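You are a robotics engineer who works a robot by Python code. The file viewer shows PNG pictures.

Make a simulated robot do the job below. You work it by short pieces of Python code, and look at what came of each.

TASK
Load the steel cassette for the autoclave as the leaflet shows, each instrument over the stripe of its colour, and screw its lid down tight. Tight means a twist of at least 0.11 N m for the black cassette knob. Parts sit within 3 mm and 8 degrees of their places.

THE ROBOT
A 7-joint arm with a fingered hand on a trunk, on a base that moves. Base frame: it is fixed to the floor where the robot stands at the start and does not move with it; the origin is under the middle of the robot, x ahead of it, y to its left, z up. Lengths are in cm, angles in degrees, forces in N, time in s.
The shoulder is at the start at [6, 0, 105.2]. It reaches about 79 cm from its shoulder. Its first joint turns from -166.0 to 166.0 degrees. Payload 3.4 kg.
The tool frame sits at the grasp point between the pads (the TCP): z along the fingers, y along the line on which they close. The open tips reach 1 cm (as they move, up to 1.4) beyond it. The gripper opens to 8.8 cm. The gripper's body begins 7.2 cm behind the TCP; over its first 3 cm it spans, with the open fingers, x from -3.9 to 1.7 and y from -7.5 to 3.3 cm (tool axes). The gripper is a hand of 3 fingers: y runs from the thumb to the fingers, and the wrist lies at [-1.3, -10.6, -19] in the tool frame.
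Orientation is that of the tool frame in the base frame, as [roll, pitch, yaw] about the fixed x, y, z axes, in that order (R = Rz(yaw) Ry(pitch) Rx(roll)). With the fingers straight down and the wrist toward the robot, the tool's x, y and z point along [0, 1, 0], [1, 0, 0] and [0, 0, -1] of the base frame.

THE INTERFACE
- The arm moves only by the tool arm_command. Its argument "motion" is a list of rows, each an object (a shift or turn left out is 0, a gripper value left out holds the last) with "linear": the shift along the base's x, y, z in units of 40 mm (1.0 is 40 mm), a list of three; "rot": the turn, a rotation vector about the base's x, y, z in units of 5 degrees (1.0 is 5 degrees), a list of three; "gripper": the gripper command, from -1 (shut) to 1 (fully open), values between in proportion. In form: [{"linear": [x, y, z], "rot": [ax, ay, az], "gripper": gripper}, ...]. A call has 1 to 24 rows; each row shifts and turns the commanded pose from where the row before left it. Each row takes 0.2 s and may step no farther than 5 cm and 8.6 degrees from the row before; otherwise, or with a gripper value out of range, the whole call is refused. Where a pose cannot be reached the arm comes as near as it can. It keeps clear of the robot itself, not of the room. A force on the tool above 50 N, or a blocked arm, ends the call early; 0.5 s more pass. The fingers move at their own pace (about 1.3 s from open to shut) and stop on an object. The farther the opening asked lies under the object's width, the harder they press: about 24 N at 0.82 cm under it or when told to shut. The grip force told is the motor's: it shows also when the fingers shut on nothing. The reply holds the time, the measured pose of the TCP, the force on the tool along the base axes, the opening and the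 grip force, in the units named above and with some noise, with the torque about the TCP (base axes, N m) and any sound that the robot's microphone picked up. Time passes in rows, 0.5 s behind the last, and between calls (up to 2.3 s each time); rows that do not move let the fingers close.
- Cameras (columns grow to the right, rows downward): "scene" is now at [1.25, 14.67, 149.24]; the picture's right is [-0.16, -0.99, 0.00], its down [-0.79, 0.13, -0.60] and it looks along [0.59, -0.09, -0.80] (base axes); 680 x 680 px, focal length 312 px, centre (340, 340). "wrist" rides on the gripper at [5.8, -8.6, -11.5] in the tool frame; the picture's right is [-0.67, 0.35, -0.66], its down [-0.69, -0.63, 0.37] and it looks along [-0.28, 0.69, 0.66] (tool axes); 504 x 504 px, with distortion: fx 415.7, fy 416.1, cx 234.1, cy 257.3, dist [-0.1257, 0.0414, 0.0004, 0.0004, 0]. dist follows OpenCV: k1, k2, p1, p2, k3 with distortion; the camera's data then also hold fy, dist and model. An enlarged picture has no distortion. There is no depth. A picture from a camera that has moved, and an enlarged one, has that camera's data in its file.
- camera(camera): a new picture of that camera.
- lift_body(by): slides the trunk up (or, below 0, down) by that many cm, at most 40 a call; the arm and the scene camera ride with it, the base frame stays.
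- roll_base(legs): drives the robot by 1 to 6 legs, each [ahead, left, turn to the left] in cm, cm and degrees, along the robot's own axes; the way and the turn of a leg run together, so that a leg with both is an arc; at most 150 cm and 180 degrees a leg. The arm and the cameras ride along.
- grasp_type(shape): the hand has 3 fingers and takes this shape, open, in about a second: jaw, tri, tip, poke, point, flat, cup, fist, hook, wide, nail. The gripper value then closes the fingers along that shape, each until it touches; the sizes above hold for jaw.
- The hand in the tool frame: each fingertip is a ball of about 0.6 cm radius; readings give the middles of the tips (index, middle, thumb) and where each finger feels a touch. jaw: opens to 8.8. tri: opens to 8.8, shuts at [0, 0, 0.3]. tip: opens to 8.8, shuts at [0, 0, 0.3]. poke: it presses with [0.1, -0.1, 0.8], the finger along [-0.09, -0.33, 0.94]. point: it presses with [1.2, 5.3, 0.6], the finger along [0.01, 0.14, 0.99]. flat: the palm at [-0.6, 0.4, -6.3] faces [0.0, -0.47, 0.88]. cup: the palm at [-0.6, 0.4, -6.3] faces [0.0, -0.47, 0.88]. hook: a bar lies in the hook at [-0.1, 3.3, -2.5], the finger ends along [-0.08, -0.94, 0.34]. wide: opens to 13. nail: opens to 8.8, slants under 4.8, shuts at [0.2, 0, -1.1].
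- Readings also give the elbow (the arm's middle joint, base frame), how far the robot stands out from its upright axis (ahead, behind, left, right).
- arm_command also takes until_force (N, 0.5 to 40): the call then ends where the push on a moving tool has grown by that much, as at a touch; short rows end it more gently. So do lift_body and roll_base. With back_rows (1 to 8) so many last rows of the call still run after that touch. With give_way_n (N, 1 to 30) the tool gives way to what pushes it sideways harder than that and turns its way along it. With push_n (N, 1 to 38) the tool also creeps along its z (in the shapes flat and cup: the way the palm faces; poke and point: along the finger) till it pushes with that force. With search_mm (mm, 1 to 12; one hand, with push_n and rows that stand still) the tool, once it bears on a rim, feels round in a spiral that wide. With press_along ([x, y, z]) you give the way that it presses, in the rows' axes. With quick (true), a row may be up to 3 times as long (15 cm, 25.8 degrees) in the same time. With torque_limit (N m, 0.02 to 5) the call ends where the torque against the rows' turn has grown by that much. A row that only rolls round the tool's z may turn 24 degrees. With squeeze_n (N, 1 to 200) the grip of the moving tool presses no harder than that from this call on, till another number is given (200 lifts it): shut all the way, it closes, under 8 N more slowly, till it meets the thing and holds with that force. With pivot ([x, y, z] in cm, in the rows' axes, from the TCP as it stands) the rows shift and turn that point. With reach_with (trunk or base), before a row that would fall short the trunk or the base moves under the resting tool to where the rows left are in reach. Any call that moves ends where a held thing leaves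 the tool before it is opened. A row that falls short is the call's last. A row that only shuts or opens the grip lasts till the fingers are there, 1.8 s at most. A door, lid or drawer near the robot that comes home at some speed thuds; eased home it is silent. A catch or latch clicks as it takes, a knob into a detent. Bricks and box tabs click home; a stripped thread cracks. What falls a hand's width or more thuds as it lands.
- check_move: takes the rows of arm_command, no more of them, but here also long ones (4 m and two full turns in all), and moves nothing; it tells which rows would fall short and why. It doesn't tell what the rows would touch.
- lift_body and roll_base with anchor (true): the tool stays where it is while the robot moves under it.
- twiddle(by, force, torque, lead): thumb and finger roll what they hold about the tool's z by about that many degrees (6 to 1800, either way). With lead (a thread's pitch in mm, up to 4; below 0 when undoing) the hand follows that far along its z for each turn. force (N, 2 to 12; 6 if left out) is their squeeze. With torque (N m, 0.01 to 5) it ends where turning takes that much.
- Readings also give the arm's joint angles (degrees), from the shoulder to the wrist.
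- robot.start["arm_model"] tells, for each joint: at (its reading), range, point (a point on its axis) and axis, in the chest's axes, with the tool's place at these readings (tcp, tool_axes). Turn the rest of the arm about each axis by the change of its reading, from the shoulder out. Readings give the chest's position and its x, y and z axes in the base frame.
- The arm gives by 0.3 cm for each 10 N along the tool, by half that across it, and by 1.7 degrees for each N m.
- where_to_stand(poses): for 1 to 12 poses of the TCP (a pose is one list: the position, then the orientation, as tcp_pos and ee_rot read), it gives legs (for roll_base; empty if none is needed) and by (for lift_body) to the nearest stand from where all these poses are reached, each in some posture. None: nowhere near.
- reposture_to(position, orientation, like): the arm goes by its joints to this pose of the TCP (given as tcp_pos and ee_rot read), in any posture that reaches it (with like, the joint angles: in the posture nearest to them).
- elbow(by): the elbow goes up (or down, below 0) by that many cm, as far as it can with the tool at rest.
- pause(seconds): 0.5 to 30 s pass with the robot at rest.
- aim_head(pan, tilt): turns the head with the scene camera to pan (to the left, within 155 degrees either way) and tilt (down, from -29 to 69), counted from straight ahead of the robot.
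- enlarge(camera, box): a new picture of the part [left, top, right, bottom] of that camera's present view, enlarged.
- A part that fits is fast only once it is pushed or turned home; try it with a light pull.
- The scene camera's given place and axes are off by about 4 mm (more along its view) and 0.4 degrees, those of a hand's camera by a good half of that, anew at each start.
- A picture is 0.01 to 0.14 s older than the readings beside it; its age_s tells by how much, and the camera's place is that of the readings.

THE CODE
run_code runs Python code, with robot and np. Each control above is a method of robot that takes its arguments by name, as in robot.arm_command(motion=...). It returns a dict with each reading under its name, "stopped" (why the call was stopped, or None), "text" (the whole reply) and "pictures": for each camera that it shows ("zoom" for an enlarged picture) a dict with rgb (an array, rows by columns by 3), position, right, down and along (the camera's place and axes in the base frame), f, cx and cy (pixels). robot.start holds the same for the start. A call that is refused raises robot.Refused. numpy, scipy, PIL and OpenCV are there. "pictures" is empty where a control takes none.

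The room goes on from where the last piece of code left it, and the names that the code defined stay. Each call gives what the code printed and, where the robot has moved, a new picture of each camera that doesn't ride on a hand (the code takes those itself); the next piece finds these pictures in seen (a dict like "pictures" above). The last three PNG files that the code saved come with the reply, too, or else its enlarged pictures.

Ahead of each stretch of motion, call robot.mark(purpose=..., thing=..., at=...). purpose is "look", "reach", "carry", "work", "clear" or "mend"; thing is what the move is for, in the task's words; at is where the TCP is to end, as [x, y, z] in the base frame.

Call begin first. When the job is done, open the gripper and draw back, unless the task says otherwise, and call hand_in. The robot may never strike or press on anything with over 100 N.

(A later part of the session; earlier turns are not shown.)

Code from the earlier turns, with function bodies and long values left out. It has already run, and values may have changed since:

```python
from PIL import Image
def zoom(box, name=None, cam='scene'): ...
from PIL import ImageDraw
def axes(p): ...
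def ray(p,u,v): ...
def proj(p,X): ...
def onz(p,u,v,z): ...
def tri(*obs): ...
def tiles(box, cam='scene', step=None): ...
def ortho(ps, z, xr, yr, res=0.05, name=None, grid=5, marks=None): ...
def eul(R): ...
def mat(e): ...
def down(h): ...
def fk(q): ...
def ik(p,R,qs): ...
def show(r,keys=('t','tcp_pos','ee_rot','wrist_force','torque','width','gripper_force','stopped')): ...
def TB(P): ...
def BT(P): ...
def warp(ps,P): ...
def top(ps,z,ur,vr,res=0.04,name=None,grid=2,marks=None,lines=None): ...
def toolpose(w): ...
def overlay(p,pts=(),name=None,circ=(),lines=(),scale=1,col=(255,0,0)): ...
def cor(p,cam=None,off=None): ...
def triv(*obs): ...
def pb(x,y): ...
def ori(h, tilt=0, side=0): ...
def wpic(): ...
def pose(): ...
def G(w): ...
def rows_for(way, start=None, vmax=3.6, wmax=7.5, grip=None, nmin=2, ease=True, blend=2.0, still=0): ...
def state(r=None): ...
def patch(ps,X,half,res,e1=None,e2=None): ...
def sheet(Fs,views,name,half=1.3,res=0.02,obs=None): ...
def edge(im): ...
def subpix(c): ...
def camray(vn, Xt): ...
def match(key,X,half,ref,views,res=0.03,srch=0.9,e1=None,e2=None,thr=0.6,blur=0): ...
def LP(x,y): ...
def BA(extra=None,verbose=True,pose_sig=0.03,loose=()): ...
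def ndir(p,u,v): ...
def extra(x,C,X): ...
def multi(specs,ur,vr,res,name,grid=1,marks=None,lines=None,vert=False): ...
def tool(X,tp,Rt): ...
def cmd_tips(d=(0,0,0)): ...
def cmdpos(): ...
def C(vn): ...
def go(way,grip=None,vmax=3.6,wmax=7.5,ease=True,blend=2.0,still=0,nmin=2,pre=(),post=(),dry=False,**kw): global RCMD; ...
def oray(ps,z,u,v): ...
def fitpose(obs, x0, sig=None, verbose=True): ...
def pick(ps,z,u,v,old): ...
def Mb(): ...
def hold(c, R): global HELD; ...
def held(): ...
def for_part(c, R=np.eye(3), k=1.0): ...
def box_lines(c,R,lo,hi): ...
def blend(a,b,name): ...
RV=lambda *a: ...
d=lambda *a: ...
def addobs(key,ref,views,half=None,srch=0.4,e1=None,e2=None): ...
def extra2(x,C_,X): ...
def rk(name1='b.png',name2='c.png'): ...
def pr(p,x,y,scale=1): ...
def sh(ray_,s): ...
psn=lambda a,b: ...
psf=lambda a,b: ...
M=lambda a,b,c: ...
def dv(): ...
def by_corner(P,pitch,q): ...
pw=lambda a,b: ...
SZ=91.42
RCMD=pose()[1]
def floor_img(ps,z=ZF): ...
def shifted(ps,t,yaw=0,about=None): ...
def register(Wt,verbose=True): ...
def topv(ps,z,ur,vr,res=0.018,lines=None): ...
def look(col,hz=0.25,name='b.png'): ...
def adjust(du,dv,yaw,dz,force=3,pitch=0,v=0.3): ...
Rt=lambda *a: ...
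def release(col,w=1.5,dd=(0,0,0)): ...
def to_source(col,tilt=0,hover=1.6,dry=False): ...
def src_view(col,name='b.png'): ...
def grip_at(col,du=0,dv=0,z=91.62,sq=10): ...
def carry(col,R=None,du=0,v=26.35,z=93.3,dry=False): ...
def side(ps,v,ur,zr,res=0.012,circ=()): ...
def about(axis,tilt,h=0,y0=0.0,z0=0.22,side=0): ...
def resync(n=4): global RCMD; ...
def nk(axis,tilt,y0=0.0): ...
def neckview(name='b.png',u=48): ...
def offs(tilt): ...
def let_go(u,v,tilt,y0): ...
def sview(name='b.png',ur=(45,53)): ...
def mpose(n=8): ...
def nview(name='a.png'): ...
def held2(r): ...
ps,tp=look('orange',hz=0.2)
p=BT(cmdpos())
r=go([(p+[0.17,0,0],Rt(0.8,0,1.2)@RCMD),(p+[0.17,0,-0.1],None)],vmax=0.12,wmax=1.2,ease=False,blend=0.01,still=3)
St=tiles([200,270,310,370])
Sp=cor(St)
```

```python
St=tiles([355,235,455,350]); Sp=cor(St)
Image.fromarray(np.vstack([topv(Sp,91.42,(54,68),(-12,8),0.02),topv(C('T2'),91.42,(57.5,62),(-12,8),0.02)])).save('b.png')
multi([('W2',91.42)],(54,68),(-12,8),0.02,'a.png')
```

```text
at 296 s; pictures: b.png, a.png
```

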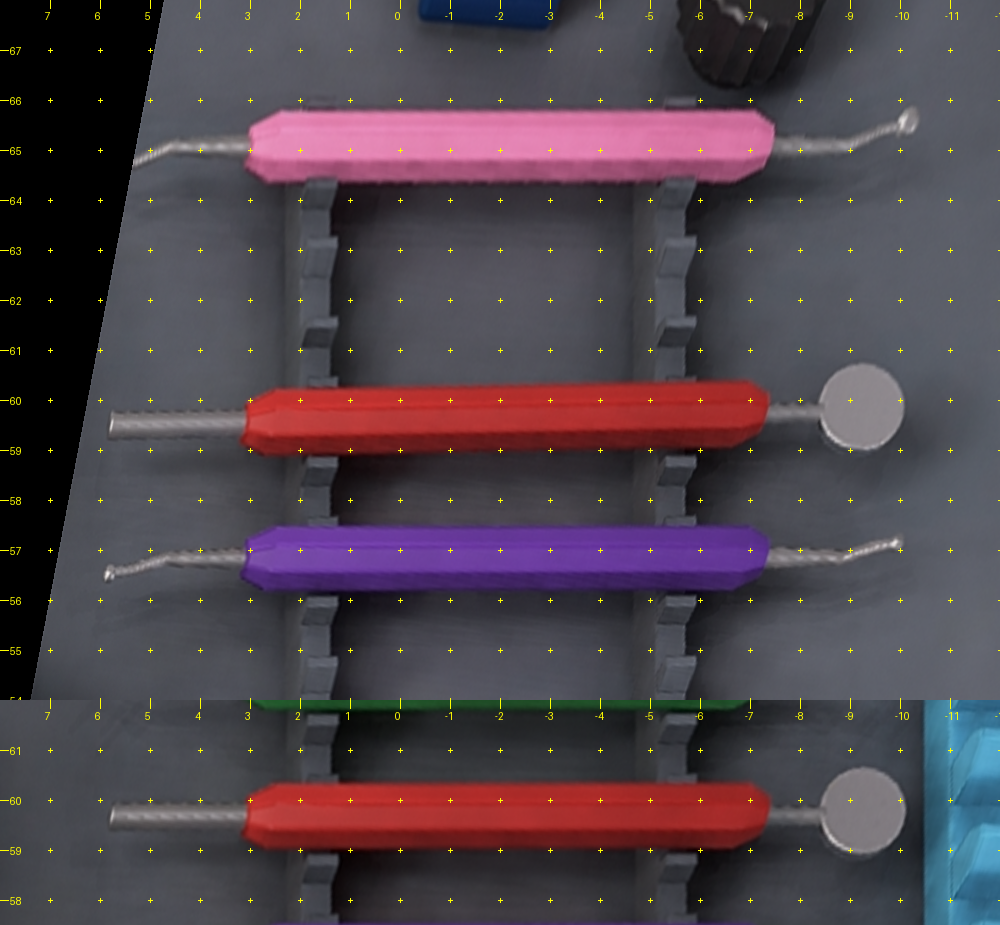

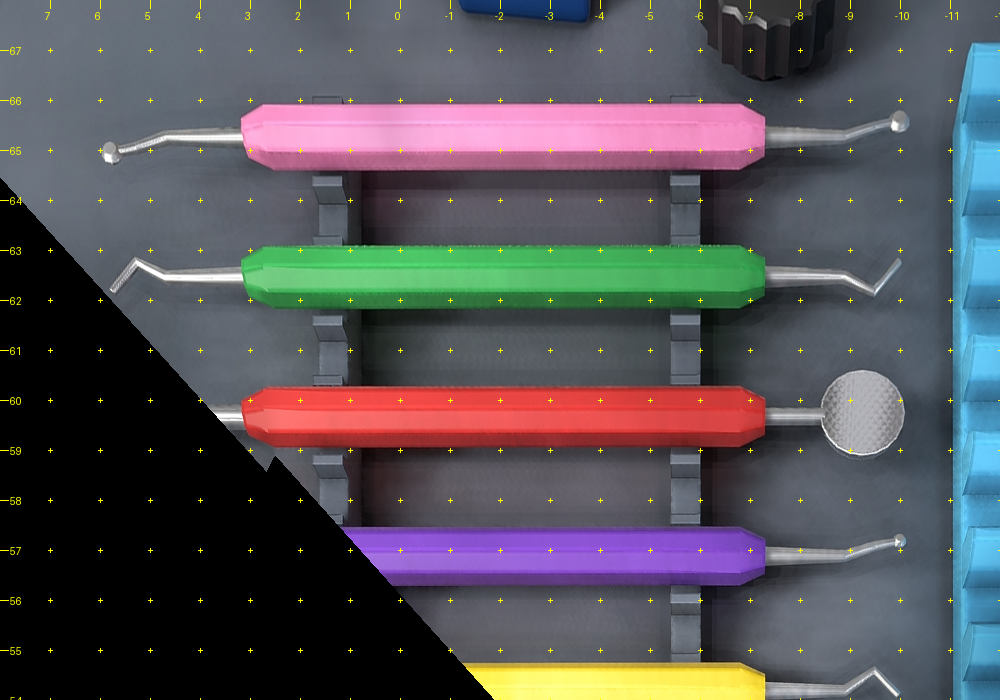

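```python
def wallview(ps,u,vr,zr,res=0.012):
    vs=np.arange(vr[1],vr[0],-res); zs=np.arange(zr[1],zr[0],-res); V_,Z=np.meshgrid(vs,zs)
    out,_=warp(ps,TB(np.stack([np.full(V_.shape,u),V_,Z],-1))); I=Image.fromarray(out); dr=ImageDraw.Draw(I)
    px=lambda v,z:((vr[1]-v)/res,(zr[1]-z)/res)
    for v in range(int(np.ceil(vr[0])),int(vr[1])+1):
        for z in range(int(np.ceil(zr[0])),int(zr[1])+1):
            x,y=px(v,z); dr.line([(x-3,y),(x+3,y)],fill=(255,255,0)); dr.line([(x,y-3),(x,y+3)],fill=(255,255,0))
        dr.text((px(v,0)[0]-5,2),str(v),fill=(255,255,0))
    for z in range(int(np.ceil(zr[0])),int(zr[1])+1): dr.text((2,px(0,z)[1]-5),str(z),fill=(255,255,0))
    return np.array(I)
Wt=tiles([0,100,400,504],'wrist'); Wp=cor(Wt)
Image.fromarray(np.vstack([wallview(C('T0'),60.15,(19.5,33),(89.5,94.5)),wallview(Wp,60.15,(19.5,33),(89.5,94.5))])).save('b.png')
Image.fromarray(topv(ps,93.3,(43.5,47),(19.5,33),0.012)).save('a.png')
```

```text
at 296 s; pictures: b.png, a.png
```

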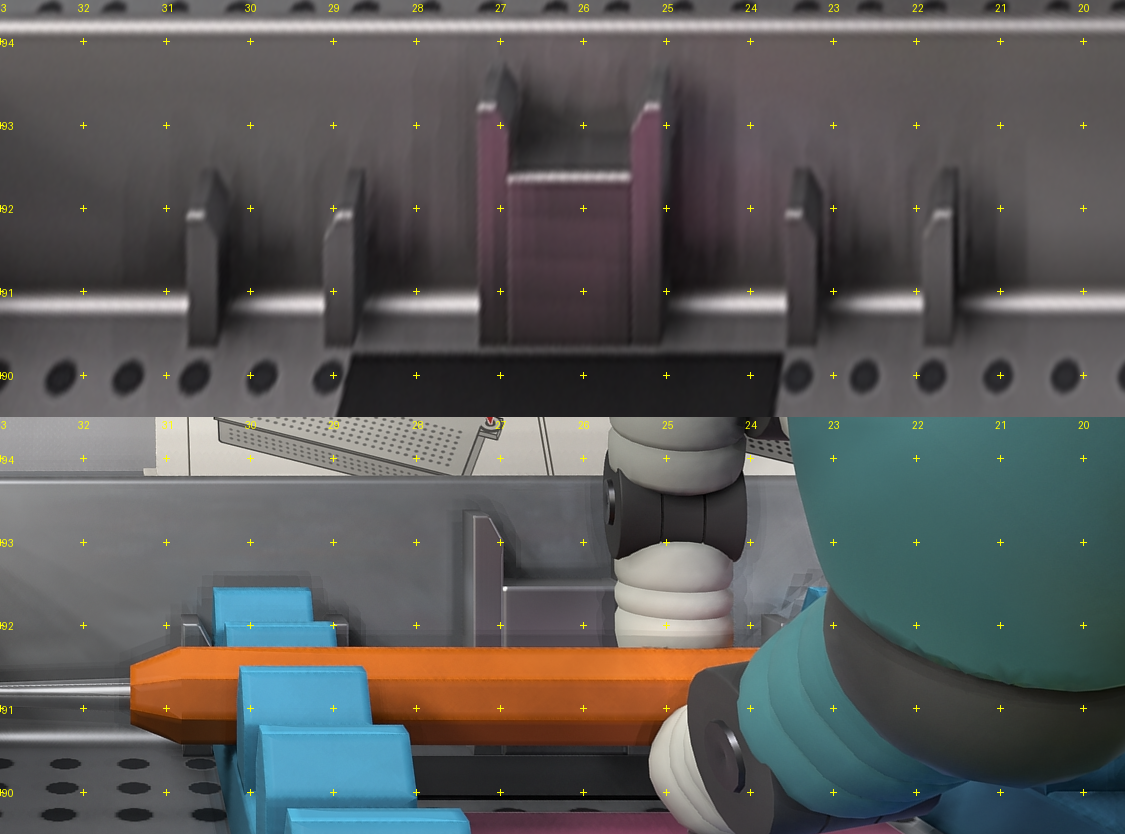

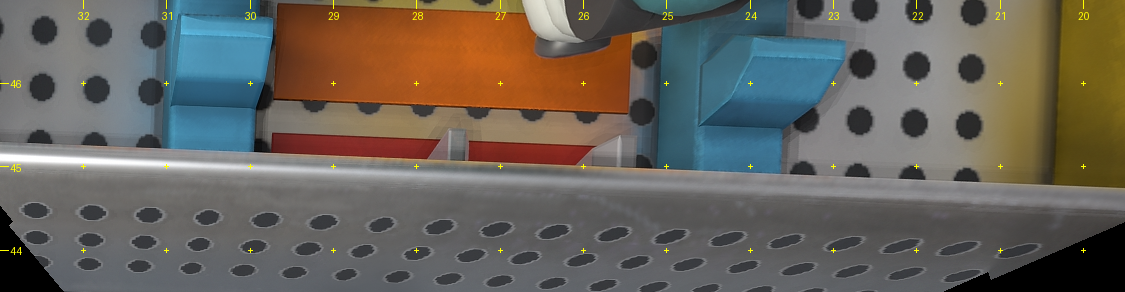

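```python
robot.mark(purpose='clear', thing='orange instrument', at=list(TB([56,25.8,94])))
yv=BT(RCMD[:,1]); zv=BT(RCMD[:,2])
r=robot.arm_command(motion=[{'linear':d(0,0,-0.06)},{'gripper':G(1.35)},{'linear':d(*(0.2*yv))},{}]); state(r)
p=BT(cmdpos())
RG=ori(0,35); zg=BT(RG[:,2]); yg=BT(RG[:,1])
grasp=np.array([59.72,-3.95,91.42])-0.22*zg-0.1*yg
robot.mark(purpose='reach', thing='red instrument', at=list(TB(grasp)))
way=[(p-0.8*zv,None),(p-2.0*zv+[0,0,0.8],None),((57,22,97.5),ori(0,-25)),((60.5,0,97.5),ori(0,27)),(grasp-3.6*zg,RG),(grasp-1.7*zg,None)]
go(way,dry=True)
r=go(way,still=1,pre=[],blend=1.5)
St=tiles([200,270,310,370]); Sp=cor(St)
Image.fromarray(topv(Sp,91.72,(45,61),(16,36),0.02)).save('a.png')
Wt=tiles([0,100,400,504],'wrist'); Wp=cor(Wt); print(BT(Wp[0]['position']).round(2), grasp.round(2))
Image.fromarray(topv(Wp,SZ,(55,66),(-11,7),0.016,[[(59.67,7),(59.67,3.2)]])).save('b.png')
```

```text
tcp(t) [57.32 25.8  91.82] head -1.68 z-axis [ 0.617  0.015 -0.787]
  t 297.1 F(t) [0.1 0.1 0.3] T [-0.01, 0.01, -0.01] w 1.31 gf 0.0 stop None q [-43.7, 3.9, 2.7, 130.3, -112.0, 48.9, 138.0]
  tips [[0.06, 1.24, 0.23], [-0.66, -0.12, -4.9], [-0.03, -0.75, 0.15]]
  {'touch': [[0.05, 0.7, 0.19], None, [0.12, -0.24, 0.24]], "joints allow a turn about the tool's z of": [170.0, -40.0]}
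14 every row is in reach
fingertips at the last pose, as now bent (base frame): [[61.2, 9.1, 92.2], [63.0, 8.7, 97.2], [59.5, 8.7, 93.4]]
tcp(t) [60.83 -3.78 92.98] head -0.15 z-axis [-0.573 -0.002 -0.82 ]
  t 300.4 F(t) [-0.3  0.1  0.6] T [0.0, -0.02, 0.01] w 1.2 gf 0.0 stop None q [-13.8, 33.7, -37.6, 66.6, 20.4, 83.9, -20.5]
  tips [[0.11, 1.17, 0.34], [-0.72, -0.31, -3.96], [0.0, -1.32, 0.3]]
  {"joints allow a turn about the tool's z of": [90.0, -60.0]}
  cmd [60.8  -3.91 93.06]
[ 60.37   2.11 107.3 ] [59.76 -3.95 91.66]
at 300 s; pictures: scene, a.png, b.png
```

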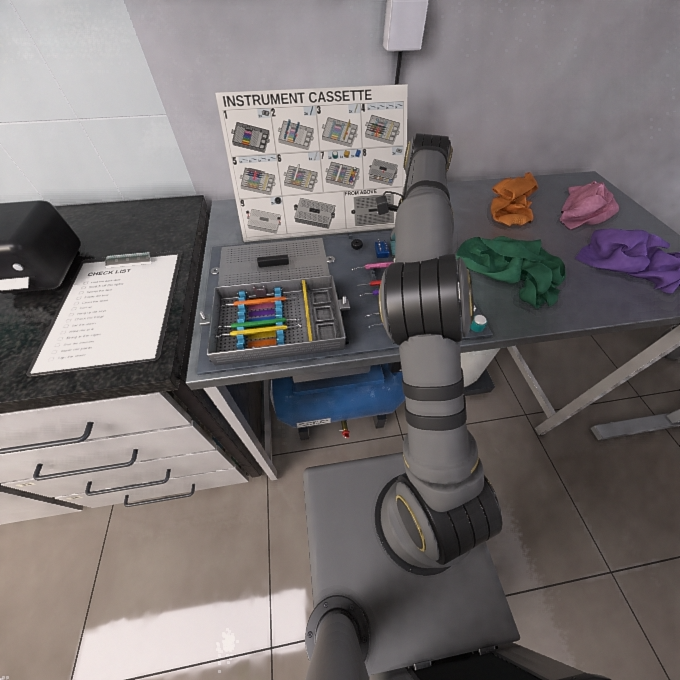

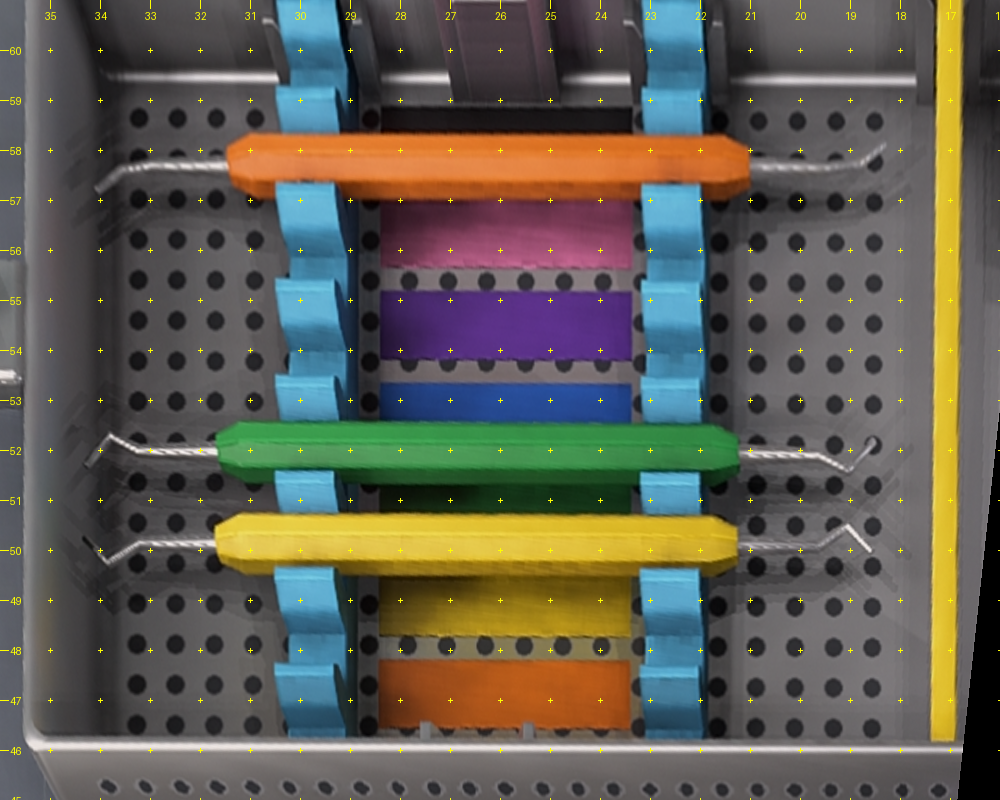

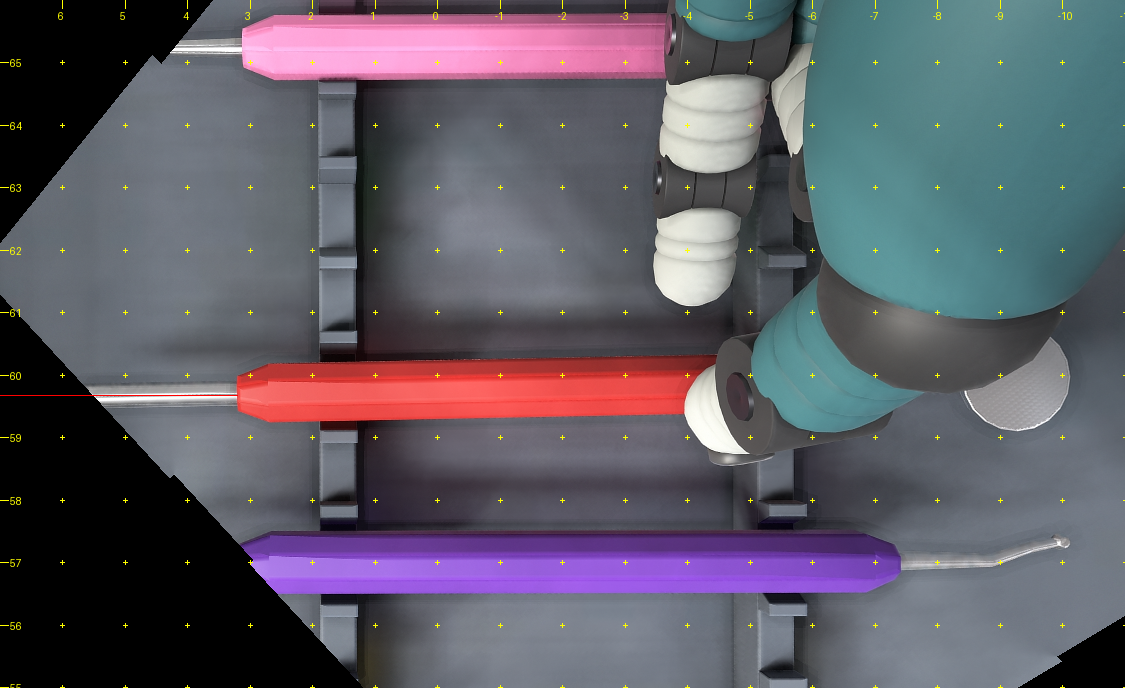

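```python
RG=ori(1.0,35)
r=go([(np.array([59.93,-3.97,91.80])-1.0*zg,RG),((59.93,-3.97,91.80),None)],vmax=0.5,blend=0.1,still=2,until_force=3)
r=robot.arm_command(motion=[{'gripper':-1},{},{}],squeeze_n=10); state(r)
Wt=tiles([0,100,400,504],'wrist'); Wp=cor(Wt); print(BT(Wp[0]['position']).round(2))
Image.fromarray(topv(Wp,SZ,(55,66),(-11,7),0.016,[[(59.67,7),(59.67,3.2)]])).save('b.png')
```

```text
tcp(t) [59.92 -4.   91.76] head 0.63 z-axis [-0.573 -0.013 -0.819]
  t 301.9 F(t) [ 0.1 -0.3 -1. ] T [-0.01, 0.04, -0.04] w 1.2 gf 0.1 stop None q [-15.0, 31.7, -37.6, 71.9, 19.4, 80.5, -21.9]
  tips [[0.11, 1.17, 0.34], [-0.72, -0.31, -3.96], [0.0, -1.32, 0.3]]
  {'mean force': [-0.07, -0.14, -0.19], "joints allow a turn about the tool's z of": [90.0, -60.0]}
  cmd [59.93 -3.97 91.8 ]
tcp(t) [59.93 -4.02 91.78] head 0.60 z-axis [-0.573 -0.012 -0.819]
  t 303.3 F(t) [-0.   0.3  1.7] T [0.0, 0.03, 0.0] w 0.7 gf 9.9 stop None q [-14.9, 31.7, -37.6, 71.8, 19.4, 80.6, -21.9]
  tips [[0.18, 0.76, 0.29], [-0.74, -0.25, -4.63], [-0.02, -0.81, 0.17]]
  {'mean force': [0.29, 0.02, 0.56], 'touch': [[0.13, 0.34, 0.47], None, [0.02, -0.41, 0.26]], "joints allow a turn about the tool's z of": [90.0, -60.0]}
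[ 59.4    1.9  106.09]
at 303 s; pictures: scene, b.png
```

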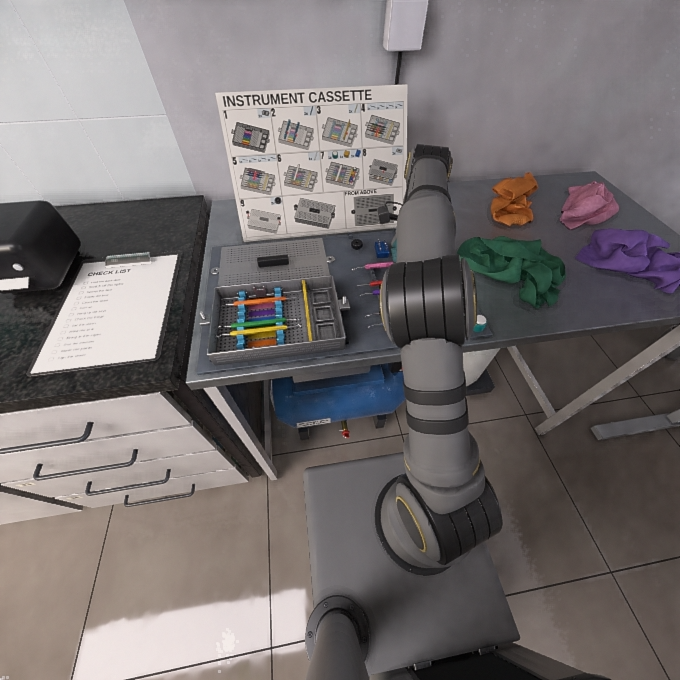

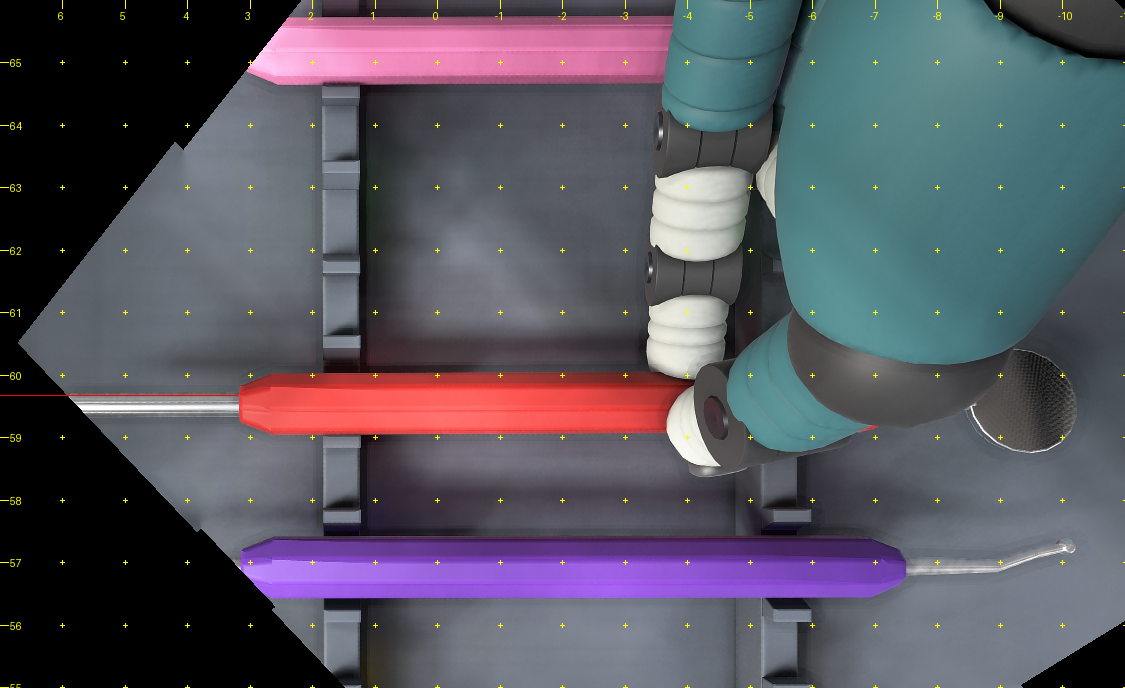

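```python
r=robot.arm_command(motion=[{'gripper':G(1.3)},{}]); state(r)
RG=ori(0.3,39); zg=BT(RG[:,2]); yg=BT(RG[:,1])
g=np.array([59.62,-3.97,91.48])-0.2*zg-0.03*yg; print(g)
r=go([(g,RG)],vmax=0.2,wmax=2.5,ease=False,still=2,until_force=3)
Wt=tiles([0,100,400,504],'wrist'); Wp=cor(Wt); print(BT(Wp[0]['position']).round(2))
Image.fromarray(topv(Wp,SZ,(55,66),(-11,7),0.016,[[(59.67,7),(59.67,3.2)]])).save('b.png')
```

```text
tcp(t) [59.92 -4.01 91.75] head 0.61 z-axis [-0.574 -0.012 -0.819]
  t 304.5 F(t) [-0.5 -0.3  1. ] T [0.03, -0.01, 0.02] w 1.13 gf 0.1 stop None q [-15.0, 31.7, -37.6, 71.8, 19.4, 80.6, -21.9]
  tips [[0.14, 0.88, 0.35], [-0.74, -0.25, -4.63], [-0.02, -1.15, 0.26]]
  {'mean force': [0.36, 0.05, 0.88], "joints allow a turn about the tool's z of": [90.0, -60.0]}
[59.723 -3.969 91.654]
tcp(t) [59.81 -3.93 91.69] head 0.32 z-axis [-0.631 -0.003 -0.776]
  t 305.7 F(t) [ 0.6  0.8 -0.4] T [0.03, -0.02, -0.03] w 1.12 gf 0.1 stop None q [-13.2, 35.2, -37.0, 67.3, 19.7, 85.6, -21.3]
  tips [[0.07, 1.04, 0.34], [-0.74, -0.25, -4.63], [-0.02, -1.15, 0.26]]
  {'mean force': [0.98, 0.04, 0.28], 'touch': [[0.14, 0.49, 0.41], None, None], "joints allow a turn about the tool's z of": [90.0, -60.0]}
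  cmd [59.7  -3.98 91.67]
[ 60.36   1.91 106.03]
at 306 s; pictures: scene, b.png
```

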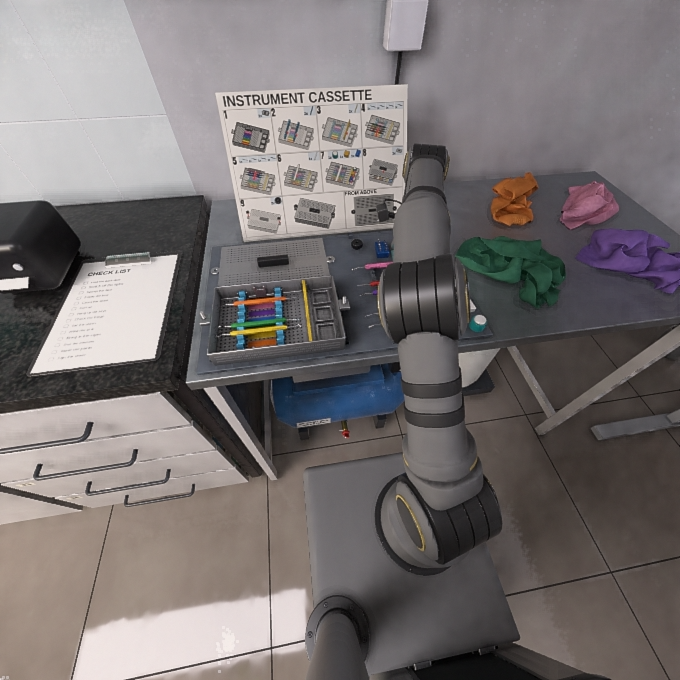

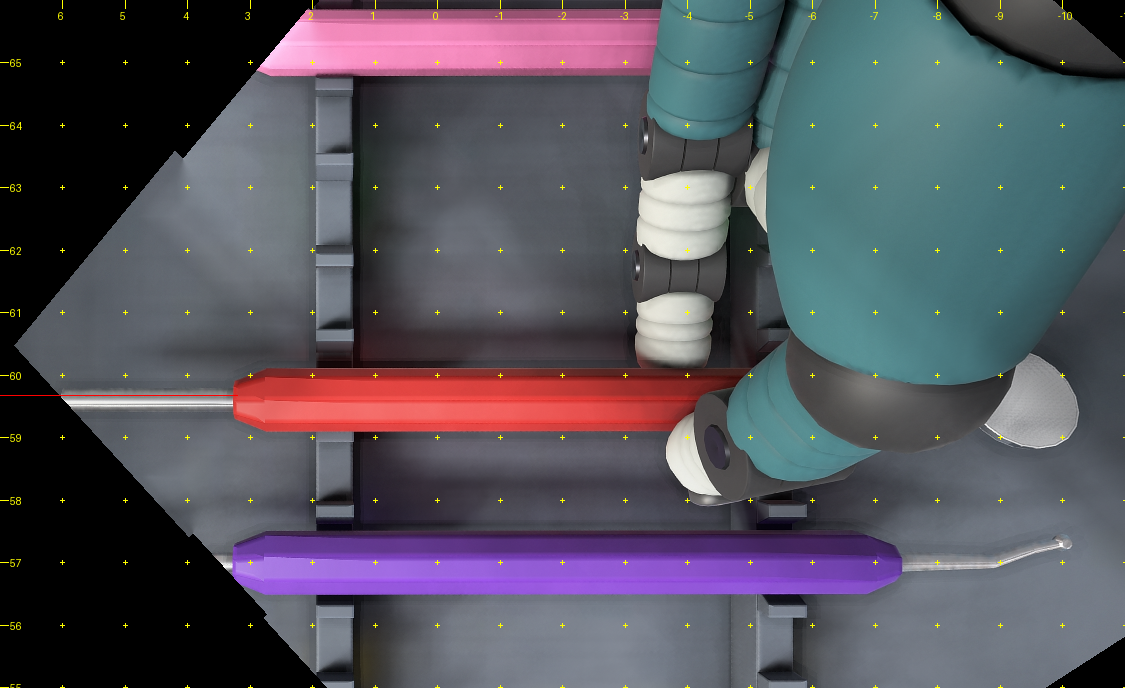

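```python
robot.mark(purpose='mend', thing='red instrument', at=list(TB([59.8,-3.97,91.7])))
r=robot.arm_command(motion=[{'linear':d(*(-0.18*zg-0.03*yg))},{'linear':d(*(-0.2*zg-0.03*yg))},{'linear':d(*(-0.05*zg+0.08*yg)),'gripper':G(1.7)},{},{}]); state(r); print(BT(cmdpos()).round(2))
Wt=tiles([0,100,400,504],'wrist'); Wp=cor(Wt); print(BT(Wp[0]['position']).round(2))
Image.fromarray(topv(Wp,SZ,(55,66),(-11,7),0.016,[[(59.67,7),(59.67,3.2)]])).save('b.png')
```

```text
tcp(t) [59.91 -4.   91.89] head 0.30 z-axis [-0.629 -0.004 -0.777]
  t 307.4 F(t) [ 1.   0.7 -0.9] T [0.01, 0.01, 0.02] w 1.74 gf 0.0 stop None q [-12.8, 35.6, -36.9, 65.8, 19.8, 86.5, -21.1]
  tips [[-0.03, 1.42, 0.28], [-0.72, -0.28, -4.25], [0.04, -1.41, 0.2]]
  {'mean force': [-0.09, 0.14, -0.04], "joints allow a turn about the tool's z of": [90.0, -50.0]}
[59.96 -3.97 91.95]
[ 60.43   1.86 106.23]
at 307 s; pictures: scene, b.png
```

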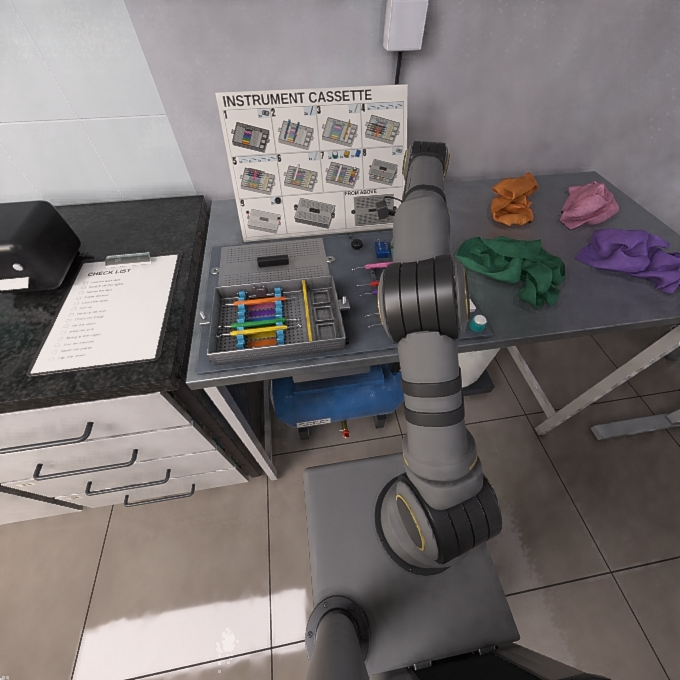

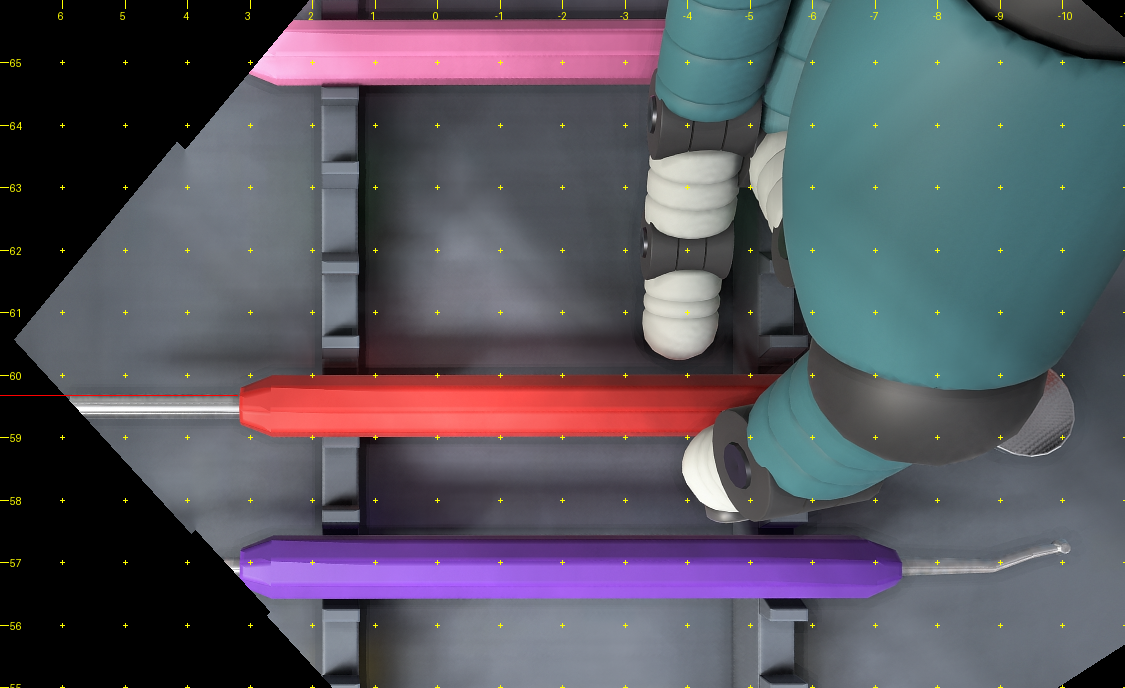

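```python
RG=ori(0.2,43); zg=BT(RG[:,2]); yg=BT(RG[:,1])
g=np.array([59.53,-3.97,91.44])-0.17*zg-0.05*yg; print(g)
r=go([(g-0.25*zg,RG),(g,None)],vmax=0.2,wmax=3,ease=False,blend=0.02,still=2,until_force=3,grip=1.4)
Wt=tiles([0,100,400,504],'wrist'); Wp=cor(Wt); print(BT(Wp[0]['position']).round(2))
Image.fromarray(topv(Wp,SZ,(55,66),(-11,7),0.016,[[(59.67,7),(59.67,3.2)]])).save('b.png')
```

```text
[59.609 -3.97  91.598]
tcp(t) [59.6  -3.97 91.65] head 0.42 z-axis [-0.681 -0.004 -0.733]
  t 308.8 F(t) [-0.5  0.9  2. ] T [-0.02, -0.11, 0.05] w 1.09 gf 0.0 stop None q [-11.3, 38.9, -36.3, 61.7, 19.8, 91.0, -20.8]
  tips [[0.08, 1.24, 0.4], [-0.82, -0.4, -4.0], [0.07, -1.37, 0.29]]
  {'mean force': [0.34, 1.22, 2.5], 'touch': [None, [-1.07, 2.92, -2.33], None], "joints allow a turn about the tool's z of": [80.0, -50.0]}
  cmd [59.65 -3.98 91.59]
[ 61.09   1.87 105.92]
at 309 s; pictures: scene, b.png
```

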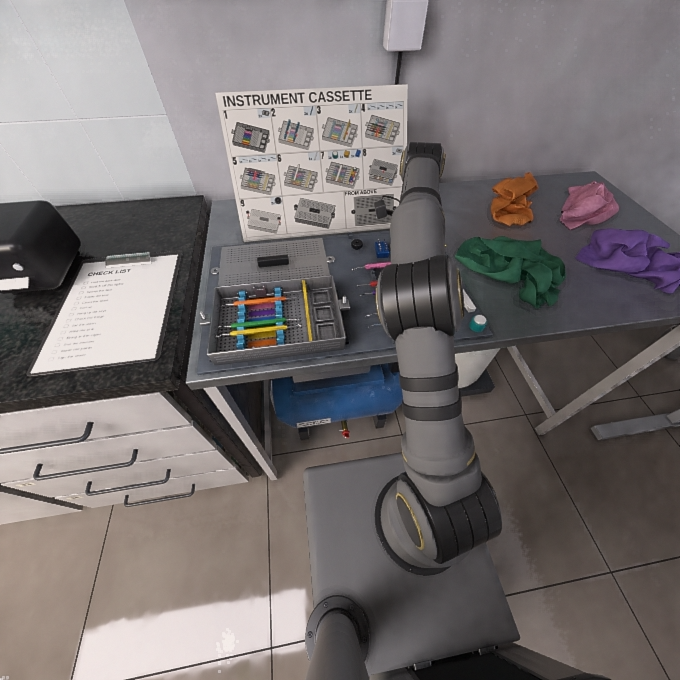

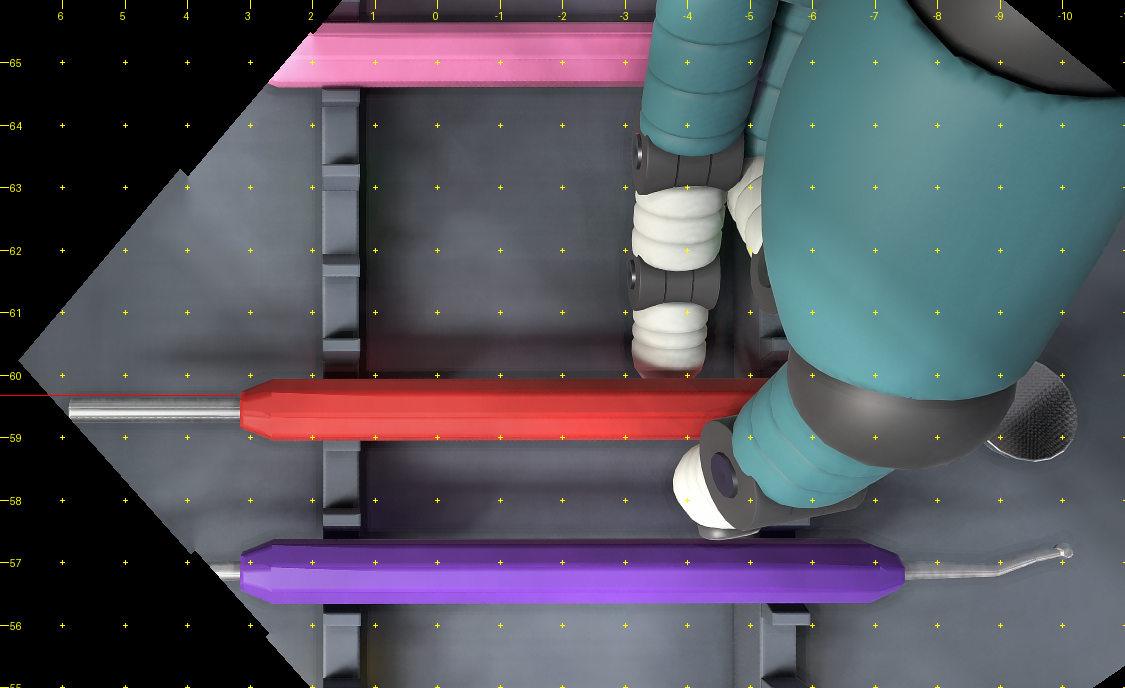

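```python
r=robot.arm_command(motion=[{'gripper':-1},{},{}],squeeze_n=10); state(r)
Wt=tiles([0,100,400,504],'wrist'); Wp=cor(Wt); print(BT(Wp[0]['position']).round(2))
Image.fromarray(topv(Wp,SZ,(55,66),(-11,7),0.016,[[(59.67,7),(59.67,3.2)]])).save('b.png')
```

```text
tcp(t) [59.65 -4.   91.51] head 0.39 z-axis [-0.682 -0.005 -0.731]
  t 310.4 F(t) [0.2 0.8 0. ] T [-0.01, 0.0, -0.02] w 0.18 gf 4.3 stop None q [-11.3, 39.0, -36.2, 61.9, 19.8, 90.9, -20.8]
  tips [[0.07, 0.7, 0.48], [-0.8, -0.33, -4.69], [-0.09, -1.03, 0.41]]
  {'mean force': [-0.15, 0.96, 1.82], 'touch': [[0.12, 0.47, 0.22], None, [0.01, -0.56, 0.46]], "joints allow a turn about the tool's z of": [80.0, -50.0]}
[ 61.17   1.86 105.77]
at 310 s; pictures: scene, b.png
```

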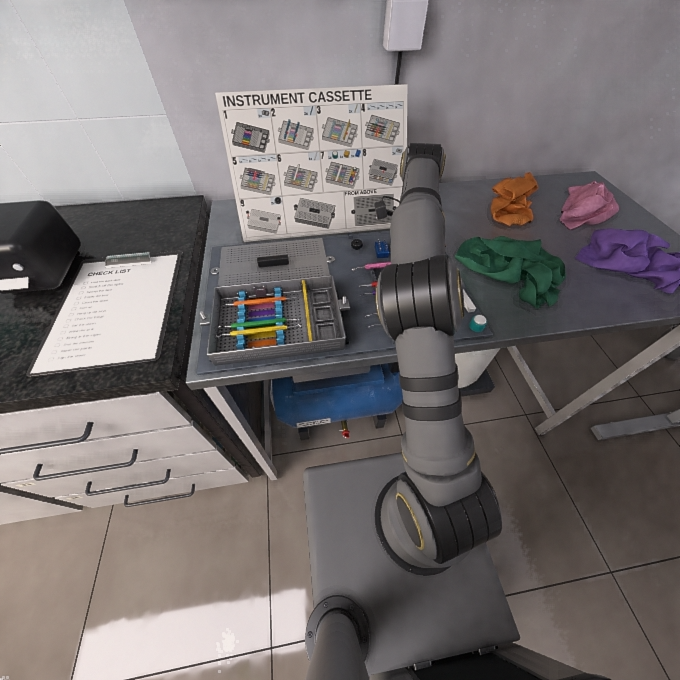

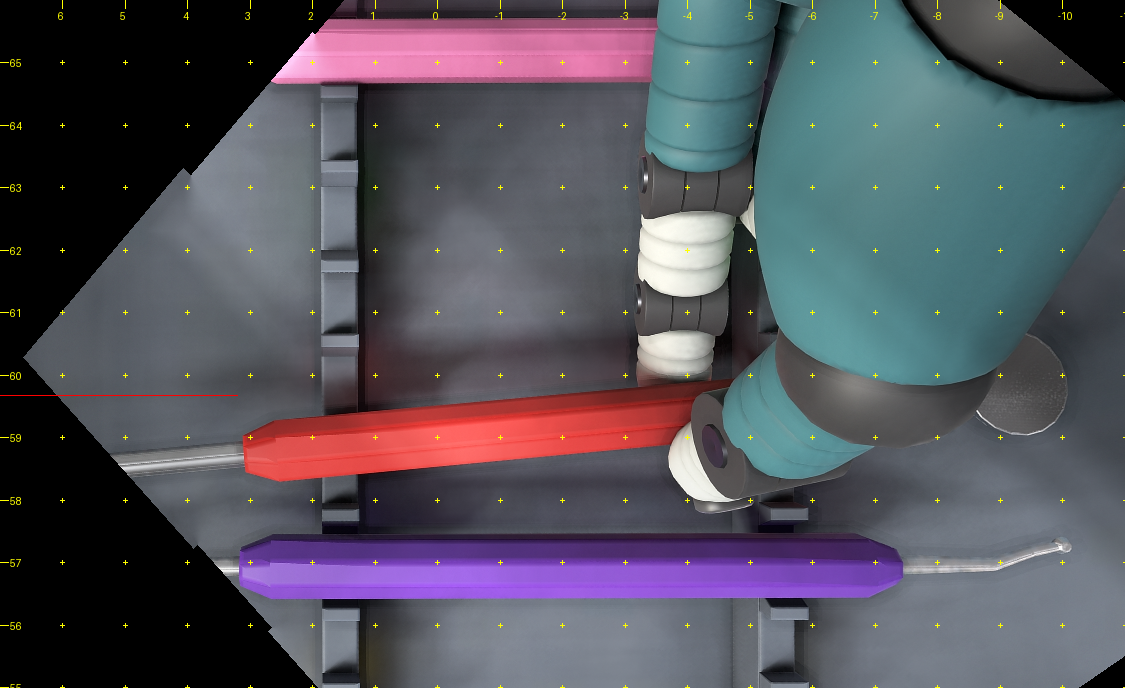

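```python
robot.mark(purpose='carry', thing='red instrument', at=list(TB([46.2,24.33,91.95])))
r=robot.arm_command(motion=[{'linear':d(0,0,0.1)},{'linear':d(0,0,0.3)},{'linear':d(0,0,0.6)},{}]); state(r)
Wt=tiles([0,100,400,504],'wrist'); Wp=cor(Wt); print(BT(Wp[0]['position']).round(2))
Image.fromarray(topv(Wp,SZ+1.0,(55,66),(-11,7),0.016,[[(59.67,7),(59.67,3.2)]])).save('b.png')
Image.fromarray(zoom([345,245,425,325])['rgb']).save('a.png')
```

```text
tcp(t) [59.81 -4.2  92.54] head 0.31 z-axis [-0.682 -0.004 -0.731]
  t 311.4 F(t) [-0.7 -0.4 -0.2] T [0.0, -0.03, 0.01] w 0.17 gf 4.1 stop None q [-10.5, 39.2, -36.2, 59.6, 19.8, 92.8, -20.7]
  tips [[0.07, 0.7, 0.48], [-0.72, -0.23, -4.79], [0.01, -1.01, 0.28]]
  {'touch': [[0.07, 0.41, 0.27], None, [0.06, -0.59, 0.33]], "joints allow a turn about the tool's z of": [80.0, -50.0]}
[ 61.33   1.66 106.8 ]
at 311 s; pictures: scene, b.png, a.png
```

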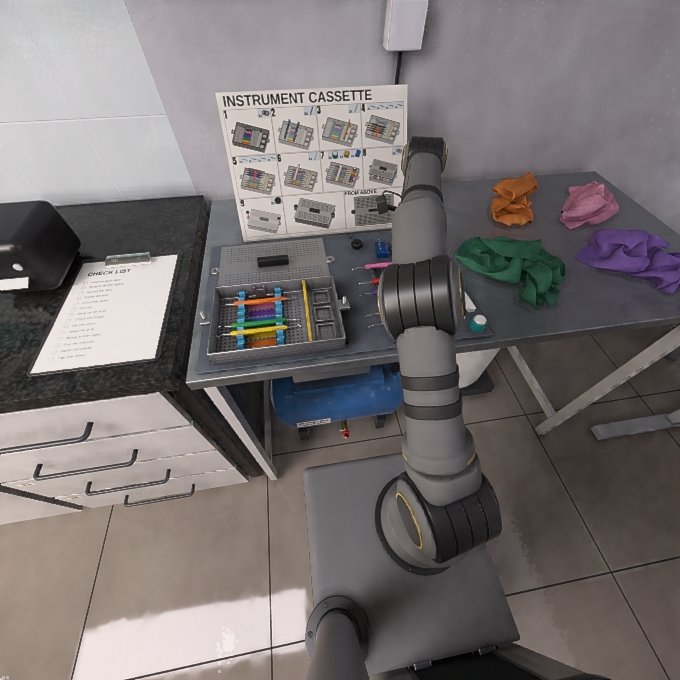

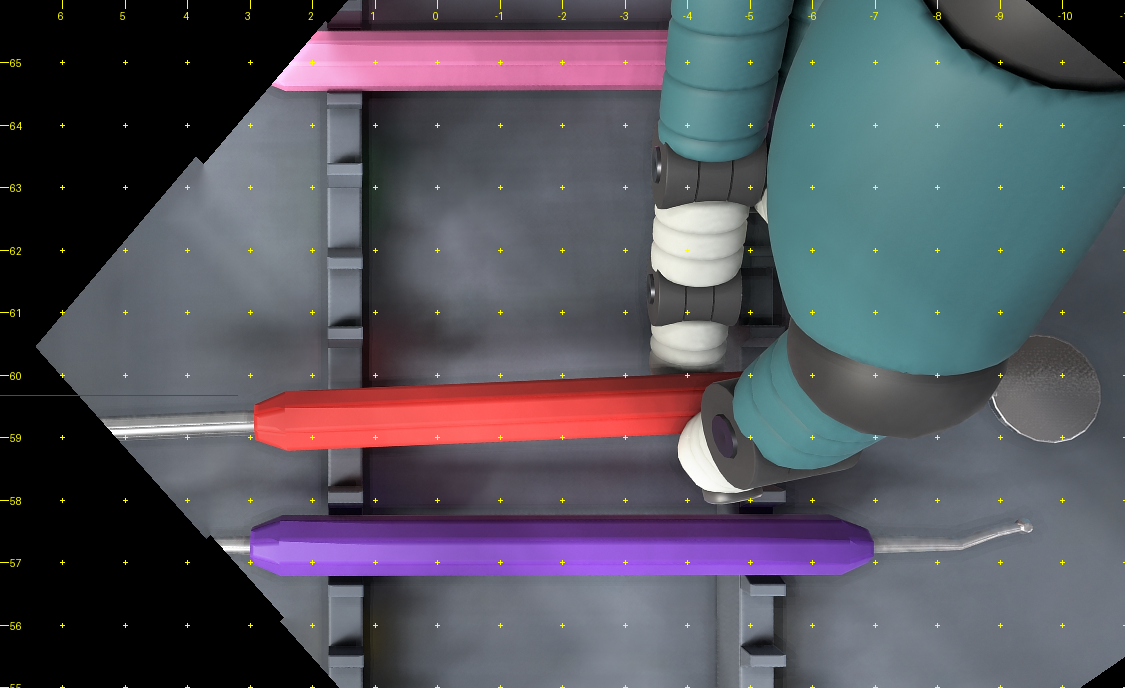

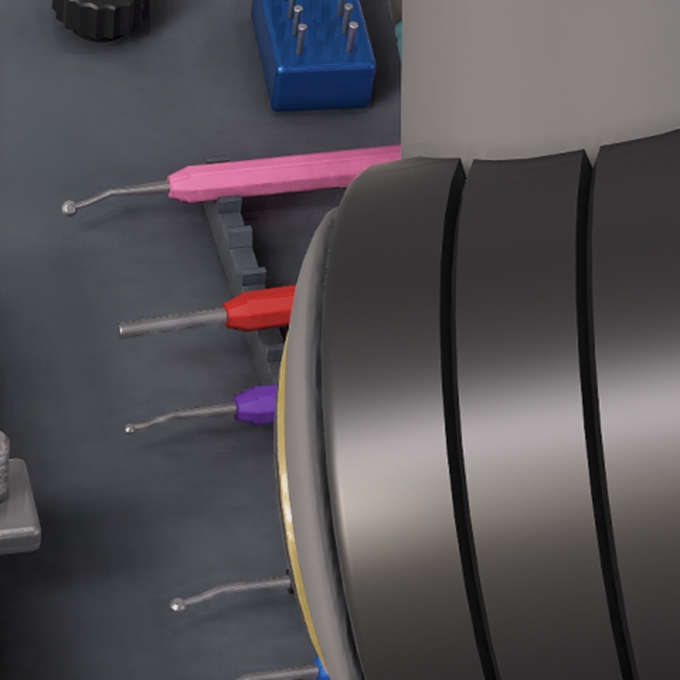

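```python
r=robot.arm_command(motion=[{'gripper':-1},{},{}],squeeze_n=14); state(r); print(r['text'][:400])
Wt=tiles([0,100,400,504],'wrist'); Wp=cor(Wt); St=tiles([345,245,400,325]); Sp=cor(St)
Image.fromarray(np.vstack([topv(Wp,91.42,(55,63),(-11,7),0.016),topv(Sp,91.42,(55,63),(-11,7),0.016)])).save('b.png'); print(BT(Wp[0]['position']).round(2),BT(Sp[0]['position']).round(2))
```

```text
tcp(t) [59.81 -4.2  92.53] head 0.31 z-axis [-0.682 -0.005 -0.731]
  t 312.1 F(t) [-0.1  0.7 -0.9] T [-0.01, -0.02, 0.02] w 0.17 gf 6.5 stop None q [-10.5, 39.2, -36.2, 59.6, 19.8, 92.8, -20.7]
  tips [[0.07, 0.7, 0.48], [-0.67, -0.26, -4.85], [0.1, -1.01, 0.24]]
  {'mean force': [0.14, 0.01, -0.03], 'touch': [[0.09, 0.38, 0.32], None, [-0.05, -0.56, 0.38]], "joints allow a turn about the tool's z of": [80.0, -50.0]}
t: 312.1
tcp_pos: [59.32, 8.4, 92.52]
ee_rot: [-137.0, 0.0, 102.3]
wrist_force: [-0.3, 0.7, -0.9]
mean force: [0.14, 0.01, -0.03]
torque: [-0.01, -0.02, 0.02]
width: 0.17
gripper_force: 6.5
shape: tip
fingertips: [[0.07, 0.7, 0.48], [-0.67, -0.26, -4.85], [0.1, -1.01, 0.24]]
touch: [[0.09, 0.38, 0.32], -, [-0.05, -0.56, 0.38]]
joint angles: [-10.5, 39.2, -36.2, 59.6, 19.8, 92.8, -20.7]
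elbow: [33.
[ 61.34   1.67 106.79] [ 12.11  17.57 137.76]
at 312 s; pictures: scene, b.png
```

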